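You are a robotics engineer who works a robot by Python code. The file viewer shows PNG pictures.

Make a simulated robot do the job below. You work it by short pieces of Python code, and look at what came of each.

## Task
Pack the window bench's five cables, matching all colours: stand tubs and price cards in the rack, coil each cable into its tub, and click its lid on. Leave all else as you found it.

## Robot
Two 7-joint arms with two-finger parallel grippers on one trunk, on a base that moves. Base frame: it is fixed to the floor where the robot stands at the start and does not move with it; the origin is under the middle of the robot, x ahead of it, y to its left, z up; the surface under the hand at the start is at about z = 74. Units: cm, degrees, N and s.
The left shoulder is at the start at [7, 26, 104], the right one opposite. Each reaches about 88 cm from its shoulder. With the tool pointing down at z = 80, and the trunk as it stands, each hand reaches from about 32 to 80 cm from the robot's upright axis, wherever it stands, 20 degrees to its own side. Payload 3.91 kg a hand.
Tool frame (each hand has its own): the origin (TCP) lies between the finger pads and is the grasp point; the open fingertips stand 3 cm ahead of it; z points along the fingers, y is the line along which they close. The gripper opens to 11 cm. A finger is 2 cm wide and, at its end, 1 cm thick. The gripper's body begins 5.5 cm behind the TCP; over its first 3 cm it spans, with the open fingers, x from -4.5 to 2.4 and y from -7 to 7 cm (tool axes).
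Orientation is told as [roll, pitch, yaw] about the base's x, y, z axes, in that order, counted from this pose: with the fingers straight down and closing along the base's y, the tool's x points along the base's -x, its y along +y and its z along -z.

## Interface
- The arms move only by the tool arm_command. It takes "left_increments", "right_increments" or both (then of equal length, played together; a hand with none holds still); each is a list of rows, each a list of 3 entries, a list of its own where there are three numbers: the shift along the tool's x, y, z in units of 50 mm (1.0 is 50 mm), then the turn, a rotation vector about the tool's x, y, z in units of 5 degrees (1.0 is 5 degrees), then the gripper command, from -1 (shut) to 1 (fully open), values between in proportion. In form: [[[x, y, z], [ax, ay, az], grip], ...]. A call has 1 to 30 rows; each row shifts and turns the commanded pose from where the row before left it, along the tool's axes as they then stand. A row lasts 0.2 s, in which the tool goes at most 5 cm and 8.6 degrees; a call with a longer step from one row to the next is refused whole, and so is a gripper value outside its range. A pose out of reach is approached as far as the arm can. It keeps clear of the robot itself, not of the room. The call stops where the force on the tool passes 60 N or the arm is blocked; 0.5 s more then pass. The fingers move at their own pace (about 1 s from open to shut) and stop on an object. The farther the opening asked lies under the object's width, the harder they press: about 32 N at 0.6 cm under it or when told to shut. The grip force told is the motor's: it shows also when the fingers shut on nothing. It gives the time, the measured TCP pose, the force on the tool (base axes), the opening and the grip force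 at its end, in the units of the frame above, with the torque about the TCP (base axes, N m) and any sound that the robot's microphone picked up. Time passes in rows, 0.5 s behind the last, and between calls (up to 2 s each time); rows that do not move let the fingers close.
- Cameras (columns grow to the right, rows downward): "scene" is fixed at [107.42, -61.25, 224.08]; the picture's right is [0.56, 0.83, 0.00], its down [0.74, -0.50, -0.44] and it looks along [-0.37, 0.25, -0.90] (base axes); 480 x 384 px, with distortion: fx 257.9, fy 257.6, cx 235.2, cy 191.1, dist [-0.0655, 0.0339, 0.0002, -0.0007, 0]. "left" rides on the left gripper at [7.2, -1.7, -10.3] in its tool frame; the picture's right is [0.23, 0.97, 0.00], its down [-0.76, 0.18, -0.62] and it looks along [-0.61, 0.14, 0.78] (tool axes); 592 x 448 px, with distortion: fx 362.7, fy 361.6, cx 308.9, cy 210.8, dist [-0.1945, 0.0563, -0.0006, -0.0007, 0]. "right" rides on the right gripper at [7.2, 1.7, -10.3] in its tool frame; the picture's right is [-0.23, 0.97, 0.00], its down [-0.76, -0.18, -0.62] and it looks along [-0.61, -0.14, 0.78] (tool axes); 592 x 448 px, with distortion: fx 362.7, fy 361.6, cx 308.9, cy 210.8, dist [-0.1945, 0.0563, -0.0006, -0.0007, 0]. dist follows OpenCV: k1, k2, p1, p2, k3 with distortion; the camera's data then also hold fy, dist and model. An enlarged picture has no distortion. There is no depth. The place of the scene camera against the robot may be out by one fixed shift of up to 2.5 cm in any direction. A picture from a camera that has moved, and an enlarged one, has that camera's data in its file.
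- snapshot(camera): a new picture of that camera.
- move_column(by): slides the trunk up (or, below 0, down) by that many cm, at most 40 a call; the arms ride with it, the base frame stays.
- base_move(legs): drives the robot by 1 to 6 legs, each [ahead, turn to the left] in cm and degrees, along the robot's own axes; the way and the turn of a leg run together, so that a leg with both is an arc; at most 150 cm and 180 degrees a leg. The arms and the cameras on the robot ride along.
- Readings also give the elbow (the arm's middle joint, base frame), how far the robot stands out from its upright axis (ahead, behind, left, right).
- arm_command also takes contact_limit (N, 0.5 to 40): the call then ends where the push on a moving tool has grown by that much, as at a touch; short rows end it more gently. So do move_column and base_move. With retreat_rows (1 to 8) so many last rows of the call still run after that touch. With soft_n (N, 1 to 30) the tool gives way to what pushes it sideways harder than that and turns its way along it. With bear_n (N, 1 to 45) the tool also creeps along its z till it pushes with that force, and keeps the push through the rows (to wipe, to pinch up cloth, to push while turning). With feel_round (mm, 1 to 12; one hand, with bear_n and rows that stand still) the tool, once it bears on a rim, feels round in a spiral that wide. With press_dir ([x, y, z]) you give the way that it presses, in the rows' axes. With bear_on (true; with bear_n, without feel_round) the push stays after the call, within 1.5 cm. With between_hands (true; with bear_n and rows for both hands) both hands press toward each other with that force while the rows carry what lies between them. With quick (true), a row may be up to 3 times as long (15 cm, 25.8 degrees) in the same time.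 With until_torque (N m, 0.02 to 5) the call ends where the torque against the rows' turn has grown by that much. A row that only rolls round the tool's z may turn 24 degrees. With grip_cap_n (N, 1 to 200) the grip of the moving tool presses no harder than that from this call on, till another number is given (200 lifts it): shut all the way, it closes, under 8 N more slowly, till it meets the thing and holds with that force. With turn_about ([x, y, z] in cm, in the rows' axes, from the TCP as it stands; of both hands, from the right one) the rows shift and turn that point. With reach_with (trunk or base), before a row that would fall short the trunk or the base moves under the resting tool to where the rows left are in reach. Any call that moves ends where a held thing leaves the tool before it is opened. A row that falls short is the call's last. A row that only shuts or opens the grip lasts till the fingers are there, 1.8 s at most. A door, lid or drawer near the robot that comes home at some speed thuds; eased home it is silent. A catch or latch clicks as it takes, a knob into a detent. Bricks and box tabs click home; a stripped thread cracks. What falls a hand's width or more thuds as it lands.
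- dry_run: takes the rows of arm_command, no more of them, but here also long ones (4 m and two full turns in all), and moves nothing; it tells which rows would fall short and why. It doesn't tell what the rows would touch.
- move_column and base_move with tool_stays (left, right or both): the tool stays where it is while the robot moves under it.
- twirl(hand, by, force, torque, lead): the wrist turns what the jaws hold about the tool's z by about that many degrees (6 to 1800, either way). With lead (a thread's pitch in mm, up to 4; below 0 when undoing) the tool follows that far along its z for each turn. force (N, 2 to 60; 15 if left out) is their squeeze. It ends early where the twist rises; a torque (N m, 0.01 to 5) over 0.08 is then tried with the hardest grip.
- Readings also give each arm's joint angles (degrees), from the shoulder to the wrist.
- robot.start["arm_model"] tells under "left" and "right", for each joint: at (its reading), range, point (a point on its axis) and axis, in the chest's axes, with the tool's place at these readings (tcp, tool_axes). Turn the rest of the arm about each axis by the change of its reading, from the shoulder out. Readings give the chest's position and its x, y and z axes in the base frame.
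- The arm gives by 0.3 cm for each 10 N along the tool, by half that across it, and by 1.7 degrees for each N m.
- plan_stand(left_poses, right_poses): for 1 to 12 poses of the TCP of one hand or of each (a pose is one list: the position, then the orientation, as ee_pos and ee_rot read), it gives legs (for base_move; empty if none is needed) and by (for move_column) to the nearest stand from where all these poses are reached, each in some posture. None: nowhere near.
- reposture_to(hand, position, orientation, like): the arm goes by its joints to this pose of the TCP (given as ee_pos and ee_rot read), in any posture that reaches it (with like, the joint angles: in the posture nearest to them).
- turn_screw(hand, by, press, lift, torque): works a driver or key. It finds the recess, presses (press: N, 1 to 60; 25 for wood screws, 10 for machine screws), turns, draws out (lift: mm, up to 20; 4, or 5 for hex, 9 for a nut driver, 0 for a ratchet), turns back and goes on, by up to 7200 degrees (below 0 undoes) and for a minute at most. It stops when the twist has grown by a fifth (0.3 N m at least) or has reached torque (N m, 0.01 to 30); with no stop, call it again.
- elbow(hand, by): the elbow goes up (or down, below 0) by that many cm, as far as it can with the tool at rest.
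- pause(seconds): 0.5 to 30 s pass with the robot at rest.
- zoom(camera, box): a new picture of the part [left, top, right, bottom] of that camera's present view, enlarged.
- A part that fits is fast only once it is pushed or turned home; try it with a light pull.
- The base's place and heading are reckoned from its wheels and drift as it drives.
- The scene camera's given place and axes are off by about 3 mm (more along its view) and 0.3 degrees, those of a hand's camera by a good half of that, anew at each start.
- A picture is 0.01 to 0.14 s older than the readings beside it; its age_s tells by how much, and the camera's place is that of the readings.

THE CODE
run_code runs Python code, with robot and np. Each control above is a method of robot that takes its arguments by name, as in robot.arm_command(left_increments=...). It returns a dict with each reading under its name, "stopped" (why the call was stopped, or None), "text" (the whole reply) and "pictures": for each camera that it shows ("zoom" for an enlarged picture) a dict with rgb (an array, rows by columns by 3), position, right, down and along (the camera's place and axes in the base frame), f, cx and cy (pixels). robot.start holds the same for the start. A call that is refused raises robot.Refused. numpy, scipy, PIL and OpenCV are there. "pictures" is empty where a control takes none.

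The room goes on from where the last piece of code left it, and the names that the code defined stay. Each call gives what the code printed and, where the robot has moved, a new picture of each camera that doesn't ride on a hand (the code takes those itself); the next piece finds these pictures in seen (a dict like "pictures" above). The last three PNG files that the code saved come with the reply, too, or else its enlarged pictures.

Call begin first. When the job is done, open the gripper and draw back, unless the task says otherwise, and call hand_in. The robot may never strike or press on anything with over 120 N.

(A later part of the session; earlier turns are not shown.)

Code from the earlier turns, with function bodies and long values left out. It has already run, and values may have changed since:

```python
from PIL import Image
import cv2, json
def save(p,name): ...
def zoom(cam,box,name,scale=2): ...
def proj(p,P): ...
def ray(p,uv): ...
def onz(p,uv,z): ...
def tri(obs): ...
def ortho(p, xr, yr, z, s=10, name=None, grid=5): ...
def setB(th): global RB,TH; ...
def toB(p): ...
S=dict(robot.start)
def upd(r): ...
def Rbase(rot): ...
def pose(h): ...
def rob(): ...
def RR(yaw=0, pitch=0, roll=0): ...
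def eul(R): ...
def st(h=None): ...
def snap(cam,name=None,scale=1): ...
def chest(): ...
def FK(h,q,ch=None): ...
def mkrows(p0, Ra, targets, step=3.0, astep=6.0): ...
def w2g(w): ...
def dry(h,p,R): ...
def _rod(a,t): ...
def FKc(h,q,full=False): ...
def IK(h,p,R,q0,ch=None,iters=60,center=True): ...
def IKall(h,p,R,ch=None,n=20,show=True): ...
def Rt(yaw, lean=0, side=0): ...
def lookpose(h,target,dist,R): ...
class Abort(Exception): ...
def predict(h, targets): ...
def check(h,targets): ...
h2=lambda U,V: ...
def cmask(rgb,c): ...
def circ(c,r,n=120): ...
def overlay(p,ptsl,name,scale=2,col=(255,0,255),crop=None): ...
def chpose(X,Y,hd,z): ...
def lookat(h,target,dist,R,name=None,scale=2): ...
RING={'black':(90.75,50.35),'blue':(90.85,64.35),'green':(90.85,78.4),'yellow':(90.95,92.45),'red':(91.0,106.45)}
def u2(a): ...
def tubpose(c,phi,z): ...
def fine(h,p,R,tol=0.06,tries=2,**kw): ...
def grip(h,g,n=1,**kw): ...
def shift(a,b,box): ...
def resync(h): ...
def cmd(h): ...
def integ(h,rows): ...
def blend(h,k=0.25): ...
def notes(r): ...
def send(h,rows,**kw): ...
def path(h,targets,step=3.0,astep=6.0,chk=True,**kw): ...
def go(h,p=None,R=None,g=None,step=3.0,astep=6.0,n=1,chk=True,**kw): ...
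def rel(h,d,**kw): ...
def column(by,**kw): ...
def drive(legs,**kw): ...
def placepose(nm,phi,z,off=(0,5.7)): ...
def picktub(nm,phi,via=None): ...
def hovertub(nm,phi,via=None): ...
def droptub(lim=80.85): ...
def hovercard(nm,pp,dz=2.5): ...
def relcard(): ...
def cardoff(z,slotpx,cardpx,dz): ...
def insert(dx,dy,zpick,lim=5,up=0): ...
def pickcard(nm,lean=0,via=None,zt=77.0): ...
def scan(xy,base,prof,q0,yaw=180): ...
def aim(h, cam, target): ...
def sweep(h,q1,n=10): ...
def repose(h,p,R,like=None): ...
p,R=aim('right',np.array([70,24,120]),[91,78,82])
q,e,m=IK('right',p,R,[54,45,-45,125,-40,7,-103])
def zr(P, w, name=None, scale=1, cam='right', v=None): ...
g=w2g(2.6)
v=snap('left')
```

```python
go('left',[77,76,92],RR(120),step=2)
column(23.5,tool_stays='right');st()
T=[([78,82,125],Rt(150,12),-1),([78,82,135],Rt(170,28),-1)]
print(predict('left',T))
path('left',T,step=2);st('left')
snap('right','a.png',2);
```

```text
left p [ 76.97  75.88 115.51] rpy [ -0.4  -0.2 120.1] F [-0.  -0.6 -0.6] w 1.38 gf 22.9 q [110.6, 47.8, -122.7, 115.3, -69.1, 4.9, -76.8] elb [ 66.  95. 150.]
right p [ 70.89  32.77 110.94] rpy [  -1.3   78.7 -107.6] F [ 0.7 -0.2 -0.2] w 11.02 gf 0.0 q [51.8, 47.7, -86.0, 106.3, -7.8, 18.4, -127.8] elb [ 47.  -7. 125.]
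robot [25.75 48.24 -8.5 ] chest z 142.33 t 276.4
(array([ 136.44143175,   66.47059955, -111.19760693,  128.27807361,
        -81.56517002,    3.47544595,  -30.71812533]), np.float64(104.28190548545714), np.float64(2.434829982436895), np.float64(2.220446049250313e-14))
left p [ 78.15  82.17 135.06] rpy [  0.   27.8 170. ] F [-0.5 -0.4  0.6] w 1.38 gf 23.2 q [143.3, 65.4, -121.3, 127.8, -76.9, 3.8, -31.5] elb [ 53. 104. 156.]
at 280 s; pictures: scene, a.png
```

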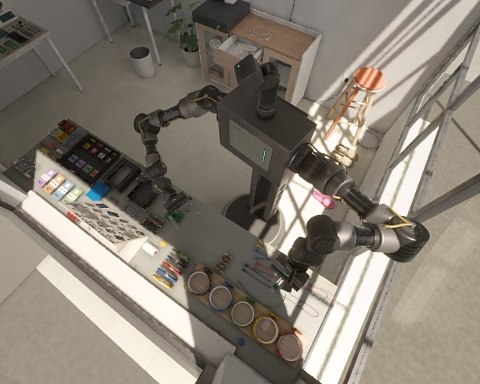

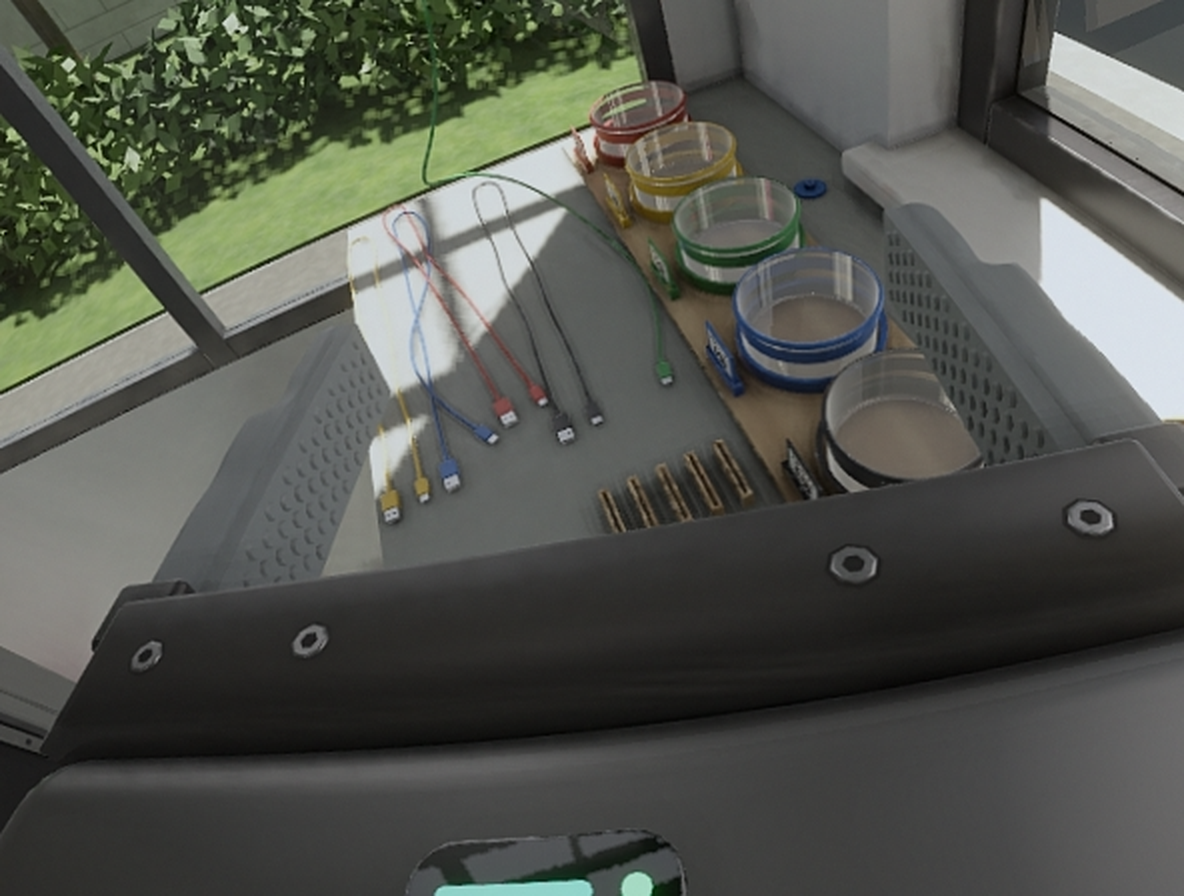

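```python
T=[([79,74,150],Rt(180,45),-1),([80,72,165],Rt(180,68),-1)]
print(predict('left',T))
path('left',T,step=1.5);st('left')
snap('right','a.png',2);
T=[([80,70,180],Rt(180,90),-1)]
print(predict('left',T))
path('left',T,step=1.5);st('left')
upd(robot.pause(seconds=2))
snap('right','b.png',2);
```

```text
(array([ 162.19868497,   41.91876379, -108.47341799,  119.14770177,
        -82.3986424 ,   -6.40306554,  -10.01093792]), np.float64(102.277896445895), np.float64(1.6013576033227537), np.float64(3.730349362740526e-14))
left p [ 80.08  72.2  165.12] rpy [   0.7   67.8 -179.2] F [-0.4 -0.4 -0.1] w 1.38 gf 23.2 q [164.2, 41.6, -111.6, 118.5, -80.0, -5.6, -10.4] elb [ 49.  94. 171.]
(array([ 162.75281941,   37.15845353, -100.1873307 ,  104.11241081,
        -81.23380671,  -21.56665649,  -21.75246064]), np.float64(93.56620997048978), np.float64(1.560287215876727), np.float64(1.7404671430534633e-14))
left p [ 79.92  70.25 180.25] rpy [  59.4   89.8 -120.5] F [ 0.4  0.6 -0.5] w 1.38 gf 23.1 q [168.2, 36.1, -109.5, 104.4, -74.7, -18.8, -20.7] elb [ 47.  92. 174.]
at 292 s; pictures: scene, a.png, b.png
```

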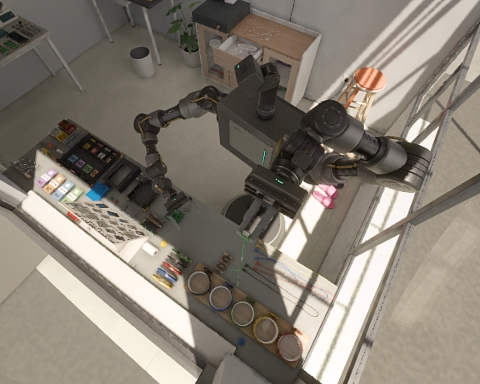

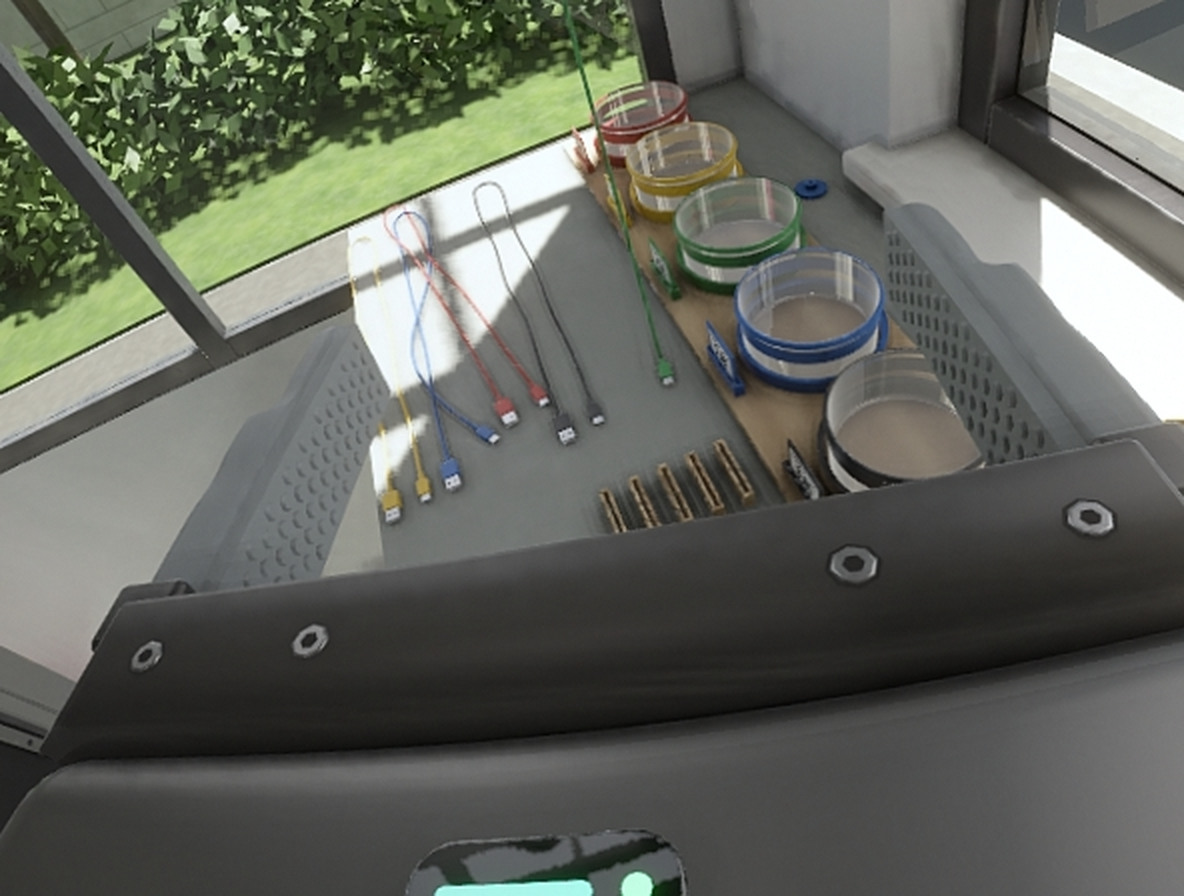

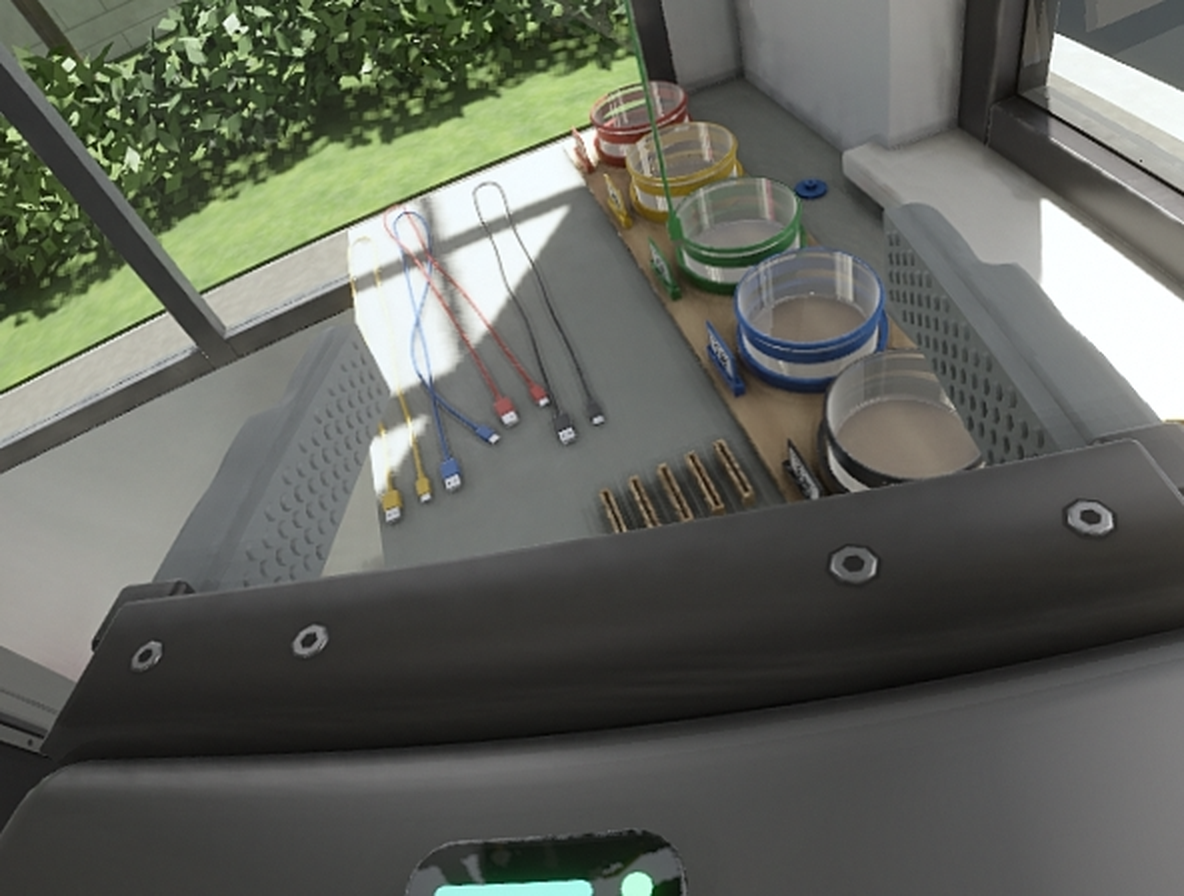

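```python
vr=snap('right');pr=zr([83,70,84],140,'a.png',1.5,v=vr)
ps=toB(zoom('scene',[215,225,275,305],'b.png',1.5))
P0,R0r=cmd('right')
p,R=aim('right',np.array([70,24,120]),[83,70,130]);print(dry('right',p,R))
go('right',p,R);snap('right','c.png',2);
```

```text
every row is in reach
at 294 s; pictures: scene, a.png, b.png, c.png
```

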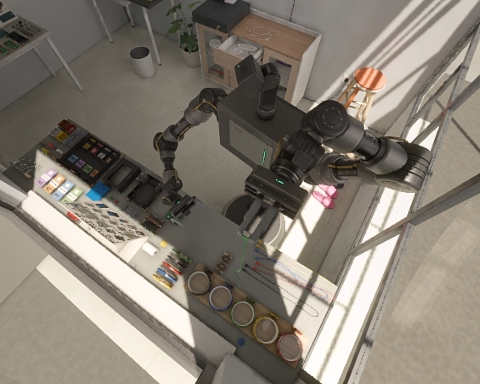

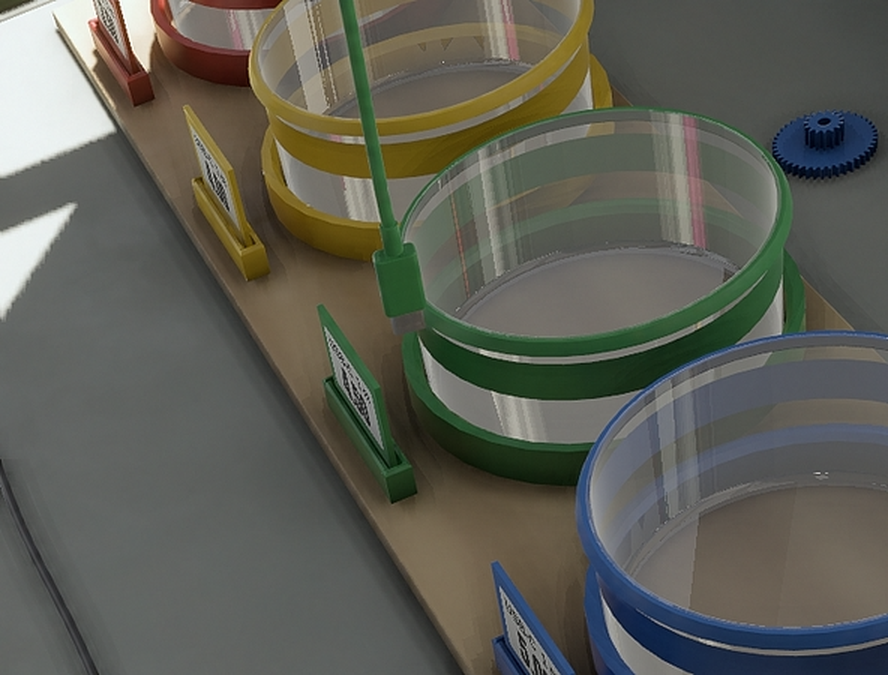

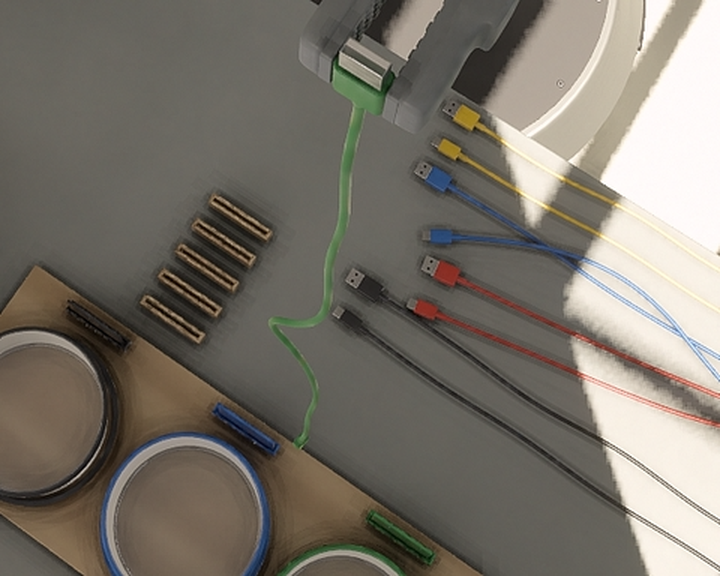

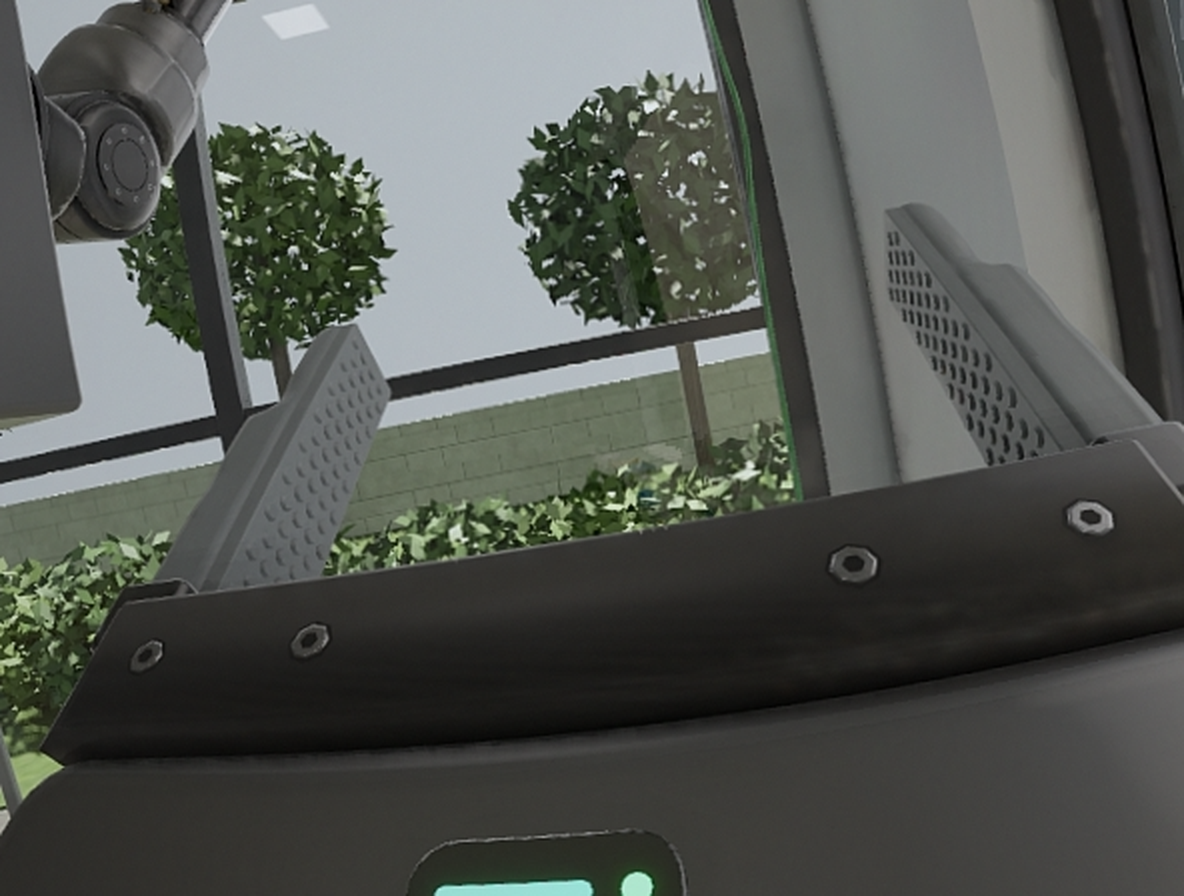

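```python
h15=lambda U,V:((U-0.25)/1.5,(V-0.25)/1.5)
# scene shift from things whose place the hand camera gave
kp=[((366,282),(68.35,66.8,74.2)),((342,317),(71.3,66.7,74.1)),((172,320),(78.77,54.7,75.0)),((240,216),(69.5,54.6,75.0)),((185,509),(90.85,64.35,79.2))]
for uv,P in kp: print(np.round(np.array(P)-onz(ps,h15(*uv),P[2])[0],2))
SSH=np.mean([np.array(P)-onz(ps,h15(*uv),P[2])[0] for uv,P in kp],0);print(SSH)
def fixs(p):
    q=dict(p);q['position']=p['position']+SSH;return q
print(tri([(pr,h15(408,328)),(fixs(ps),h15(299,447))]))
p,R=aim('right',np.array([80,42,122]),[91,78,80]);print(dry('right',p,R))
go('right',p,R);st('right')
```

```text
[-1.04 -1.29 -0.  ]
[-1.43 -1.35  0.  ]
[-2.04 -2.51  0.  ]
[-1.57 -2.24  0.  ]
[-0.64 -2.34 -0.  ]
[-1.34276824e+00 -1.94545977e+00 -5.68434189e-15]
(array([82.28912526, 69.49202194, 85.42653461]), [0.3857298552138099, 0.17864081423672287])
every row is in reach
right p [ 79.53  48.28 111.05] rpy [   0.6   63.6 -101.5] F [-0.5 -0.5  0.2] w 11.02 gf 0.0 q [66.8, 20.5, -90.4, 89.4, -22.3, 6.3, -118.1] elb [ 60.   6. 128.]
at 296 s; pictures: scene
```

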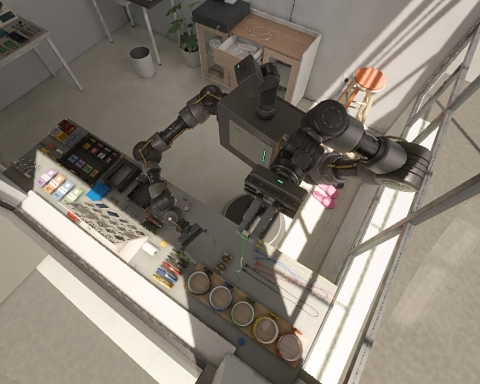

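```python
HOFF=np.array([-1.0,0,2.7])
def leanz(z): return float(np.interp(z,[95,110,120,135,150,165,180],[0,5,12,28,45,68,88]))
def hpose(H,yaw=180,lean=None):
    R=Rt(yaw,leanz(H[2]) if lean is None else lean);return np.array(H,float)-R@HOFF,R
def Hnow():
    p,R=cmd('left');return p+R@HOFF
def tubview(nm,w=150):
    c=np.r_[RING[nm],80.0]
    a=zr(c,w)['rgb']
    v=fixs(snap('scene'));b=fixs(zr(np.r_[RING[nm],76],50,cam='scene',v=v))
    o=ortho(b,(c[0]-11,c[0]+11),(c[1]-11,c[1]+11),76,s=a.shape[0]/22,grid=0)
    return np.hstack([a,o[:a.shape[0]]])
def strip(ims,name,cols=2,scale=0.75):
    ims=list(ims)
    while len(ims)%cols: ims.append(np.zeros_like(ims[0]))
    im=np.vstack([np.hstack(ims[i:i+cols]) for i in range(0,len(ims),cols)])
    Image.fromarray(cv2.resize(im,None,fx=scale,fy=scale,interpolation=cv2.INTER_AREA)).save(name)
C=np.array(RING['green']);ims=[]
path('left',[(*hpose([C[0]+2,C[1]-1,178]),-1)],step=0.7);upd(robot.pause(seconds=2));ims.append(tubview('green'))
path('left',[(*hpose([C[0]+2,C[1]-1,169]),-1)],step=0.7);ims.append(tubview('green'))
def spiral(C,a0,a1,z0,z1,r0,r1,rate=0.8,yaw0=180,yaw1=180,lean=None):
    n=int(max(abs(z1-z0),abs(np.radians(a1-a0))*max(r0,r1))/rate)+1;T=[]
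    for t in np.linspace(0,1,n+1)[1:]:
        a=a0+(a1-a0)*t;r=r0+(r1-r0)*t
        T.append((*hpose(np.r_[C+r*u2(a),z0+(z1-z0)*t],yaw0+(yaw1-yaw0)*t,None if lean is None else lean[0]+(lean[1]-lean[0])*t),-1))
    check('left',T[::max(1,len(T)//8)]+T[-1:])
    return path('left',T,step=4,astep=8,chk=False)
spiral(C,-25,45,169,165,2.3,3.5);ims.append(tubview('green'))
spiral(C,45,115,165,160,3.5,3.5);ims.append(tubview('green'))
strip(ims,'a.png');st('left')
```

```text
left p [ 87.75  81.61 162.22] rpy [ -0.2  60.2 180. ] F [-0.7  0.8  0.2] w 1.38 gf 22.9 q [154.1, 51.7, -110.4, 101.4, -78.3, -5.6, -36.4] elb [ 53.  99. 165.]
at 316 s; pictures: scene, a.png
```

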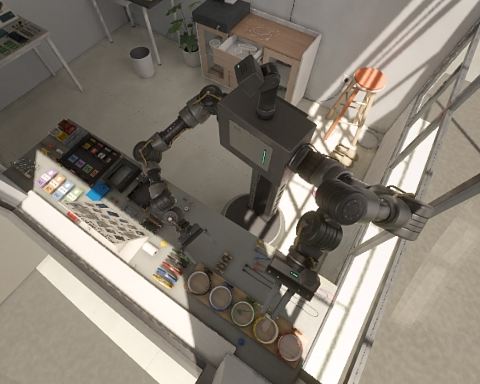

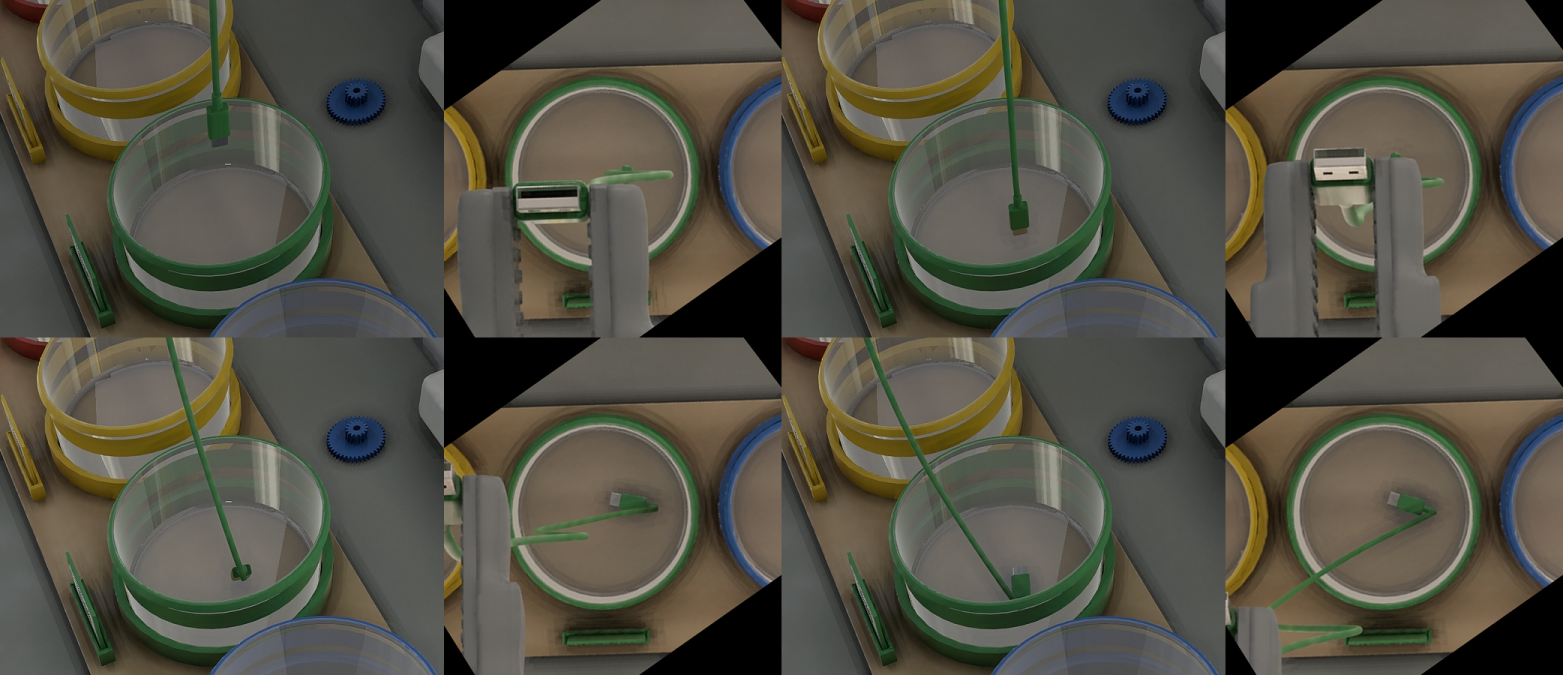

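```python
vr=snap('right','a.png',2)
ps=fixs(toB(zoom('scene',[215,265,315,345],'b.png',2)))
```

```text
at 316 s; pictures: a.png, b.png
```

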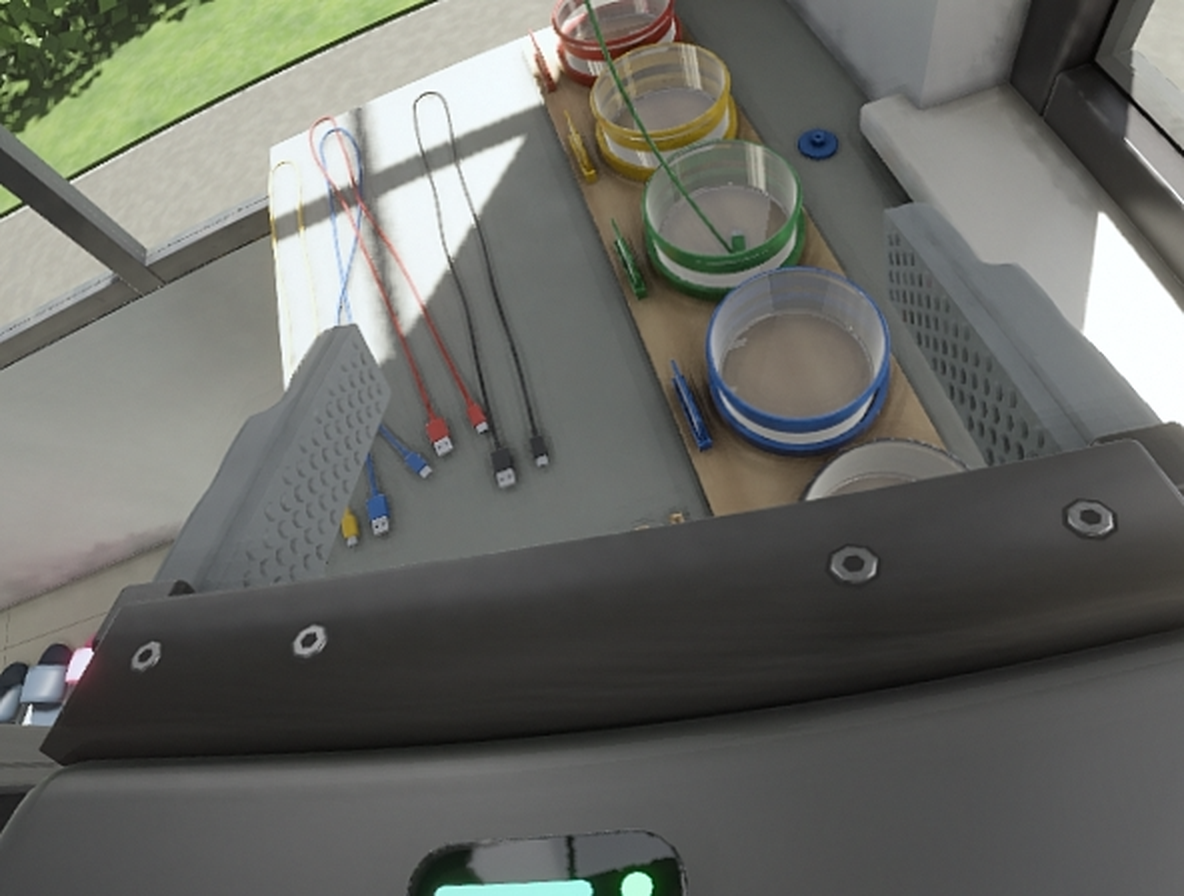

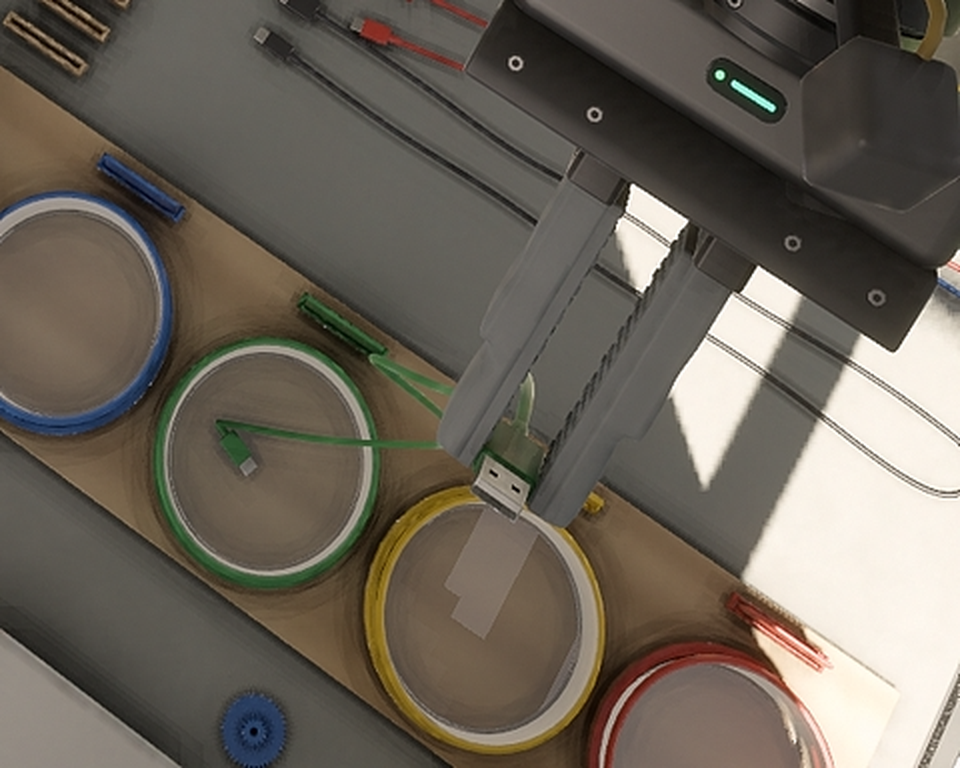

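```python
ims=[]
spiral(C,115,20,160,159,3.5,6);ims.append(tubview('green'))
spiral(C,20,-60,159,156,6,7);ims.append(tubview('green'))
spiral(C,-60,-140,156,152,7,7);ims.append(tubview('green'))
spiral(C,-140,-220,152,148,7,7);ims.append(tubview('green'))
strip(ims,'a.png');st('left')
```

```text
left p [ 84.45  82.9  150.71] rpy [ -0.3  43.1 179.7] F [-0.4  0.8 -0.4] w 1.38 gf 23.4 q [155.2, 55.0, -121.5, 111.2, -78.4, 3.7, -30.8] elb [ 52. 101. 163.]
at 329 s; pictures: scene, a.png
```

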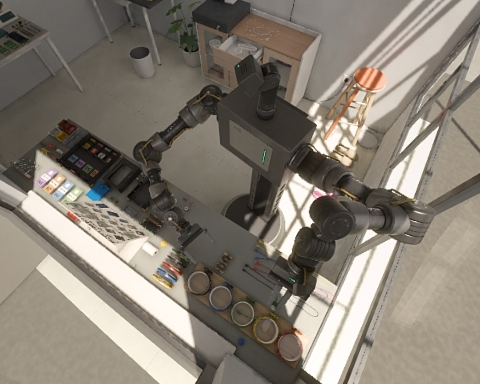

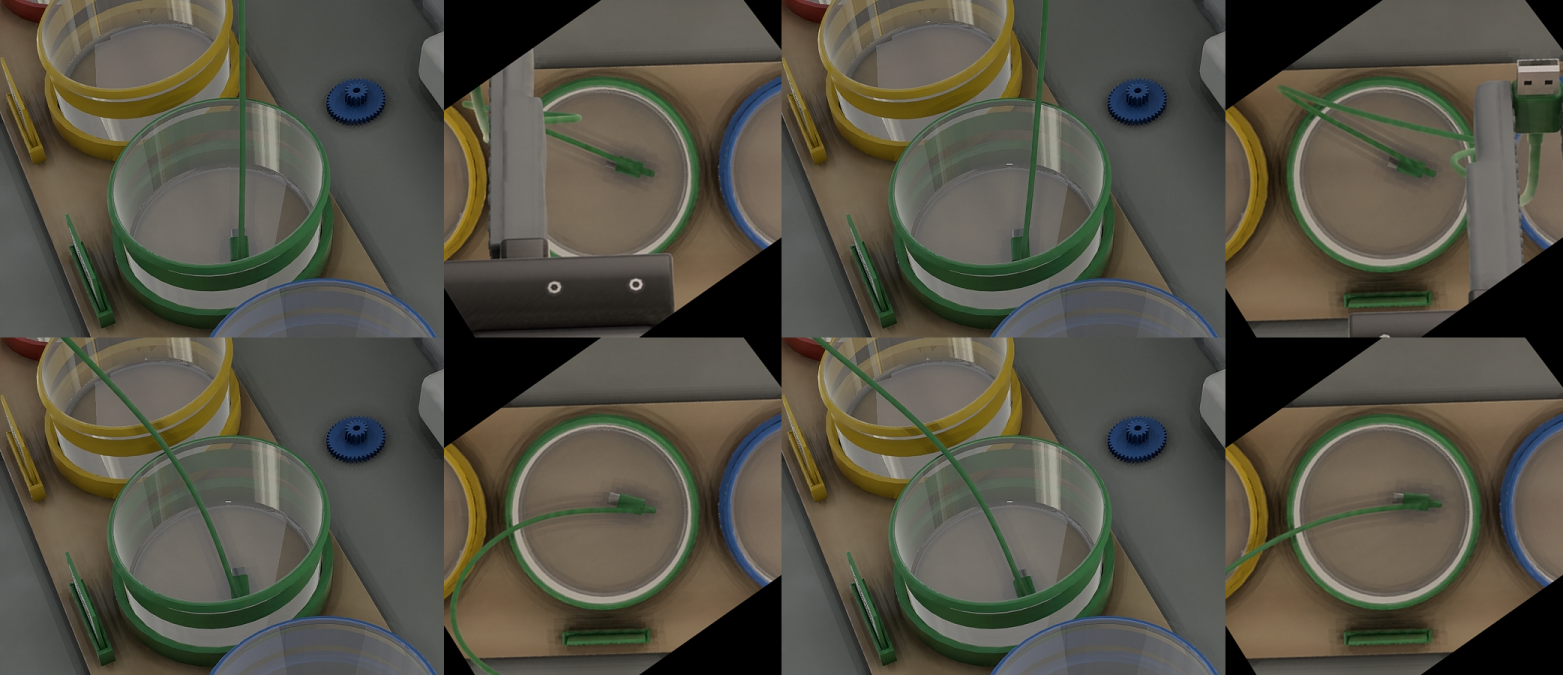

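```python
p,R=aim('right',np.array([72,30,120]),[84,80,100]);print(dry('right',p,R))
go('right',p,R)
vr=snap('right','a.png',2)
ps=fixs(toB(zoom('scene',[205,235,315,345],'b.png',2)))
zr([90.5,76,75],60,'c.png',1.5,v=fixs(snap('scene')),cam='scene')
print(Hnow())
import os,shutil;print(os.cpu_count())
```

```text
every row is in reach
[ 85.50813887  82.90146261 148.01381556]
2
at 331 s; pictures: scene, a.png, b.png, c.png
```

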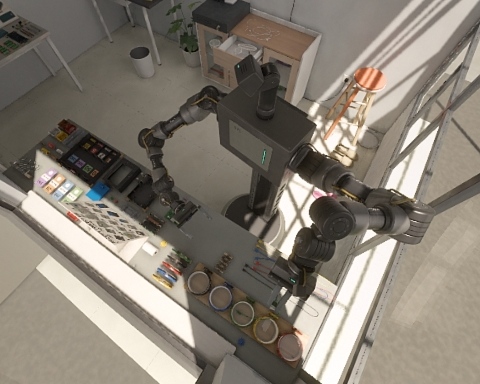

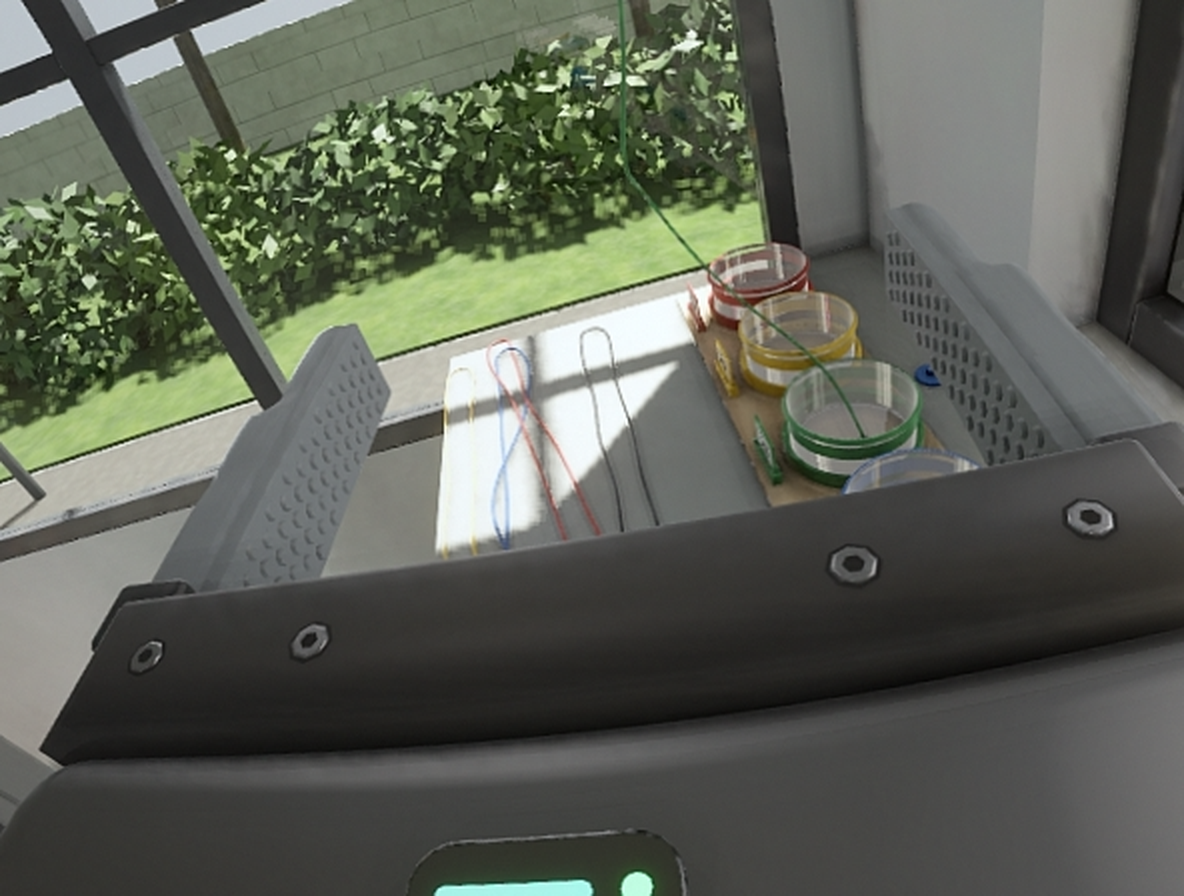

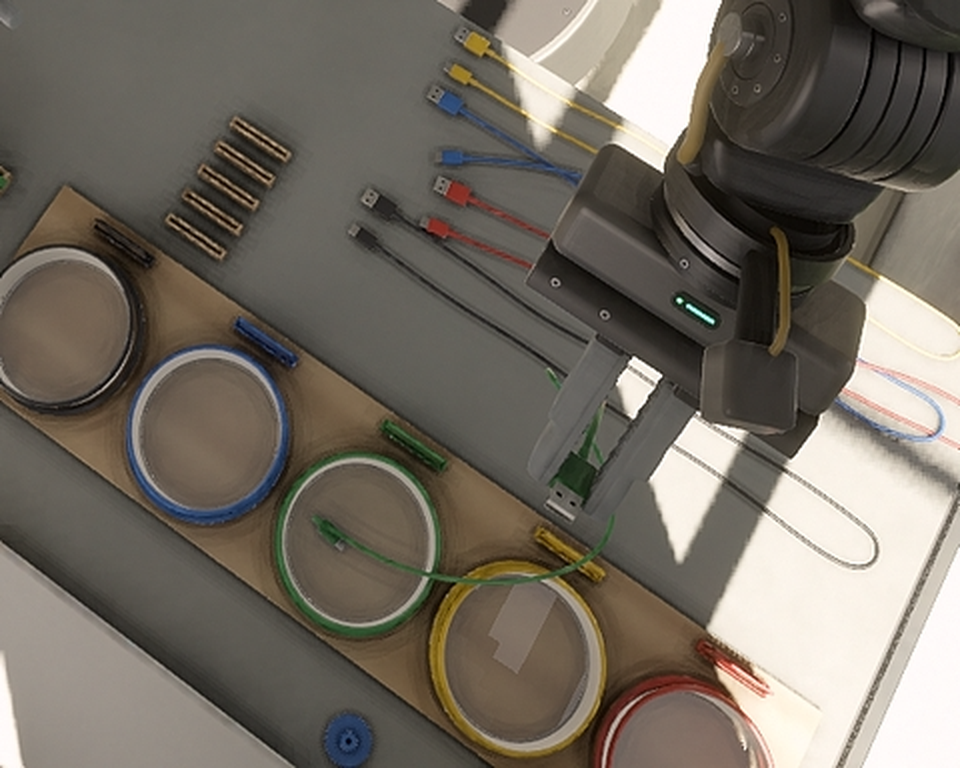

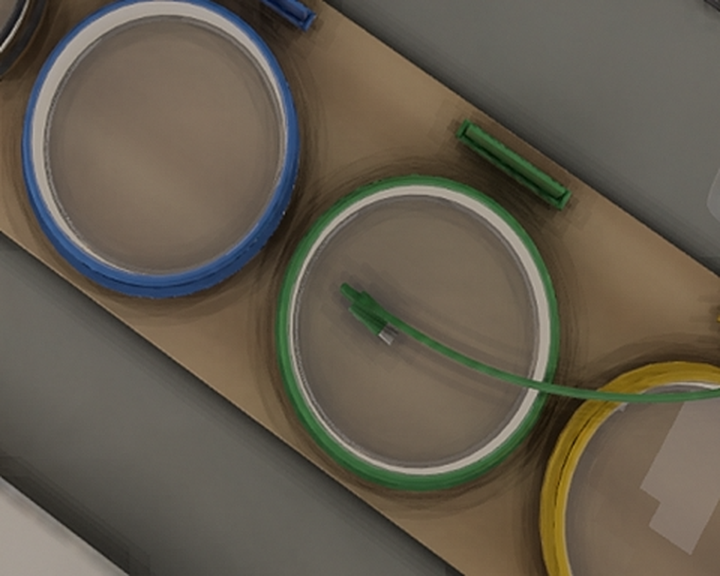

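```python
def resample(pts,n):
    pts=np.array(pts,float);s=np.r_[0,np.cumsum(np.linalg.norm(np.diff(pts,axis=0),axis=1))];t=np.linspace(0,s[-1],n)
    return np.stack([np.interp(t,s,pts[:,k]) for k in range(pts.shape[1])],1)
cr=resample([h2(*p) for p in [(867,440),(857,410),(843,385),(820,360),(790,335),(750,305),(715,275),(680,238),(650,203),(632,180),(625,160),(624,100),(622,0)]],300)
cs=[h2(*p) for p in [(316,520),(350,548),(390,566),(430,577),(470,582),(520,581),(560,571),(595,552),(611,525),(598,455),(550,372)]]
Dr=ray(vr,cr);SH1=[]
for uv in cs:
    d=ray(ps,uv)[0];n=np.cross(Dr,d);dist=np.abs(n@(ps['position']-vr['position']))/np.linalg.norm(n,axis=1)
    idx=[i for i in range(1,299) if dist[i]<=dist[i-1] and dist[i]<=dist[i+1] and dist[i]<0.8] or [int(dist.argmin())]
    print([ (np.round(tri([(ps,uv),(vr,cr[i])])[0],1),round(dist[i],2)) for i in idx])
vr1,ps1,H1=vr,ps,Hnow()
Pl=cmd('left')[0]
p,R=aim('right',np.array([84,35,140]),Pl+[2,0,-6]);print(dry('right',p,R))
go('right',p,R)
zr(Pl+[1,0,-6],150,'a.png',1.5)
go('left',*hpose(Hnow(),180,20),step=1,astep=4);st('left')
zr(Pl+[1,0,-6],150,'b.png',1.5);
```

```text
[(array([91.1, 75.6, 77.4]), np.float64(0.02))]
[(array([91.2, 78.8, 78.8]), np.float64(0.02))]
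[(array([90.5, 81.9, 80.2]), np.float64(0.03))]
[(array([89.5, 84.7, 81.3]), np.float64(0.05))]
[(array([88.1, 87.2, 82.5]), np.float64(0.05))]
[(array([86.1, 89.9, 84.1]), np.float64(0.06))]
[(array([84. , 91.7, 86.5]), np.float64(0.02))]
[(array([81.9, 92.7, 89.8]), np.float64(0.05))]
[(array([80.1, 92.3, 93.3]), np.float64(0.01))]
[(array([77.6, 88.8, 99.1]), np.float64(0.02))]
[(array([ 76.2,  83.2, 103.6]), np.float64(0.81))]
every row is in reach
left p [ 85.52  83.02 150.86] rpy [ 1.000e-01  2.020e+01 -1.799e+02] F [ 0.9 -0.1 -0.1] w 1.38 gf 22.9 q [153.1, 39.8, -133.4, 86.4, -81.6, 30.1, -46.1] elb [ 55.  93. 169.]
at 336 s; pictures: scene, a.png, b.png
```

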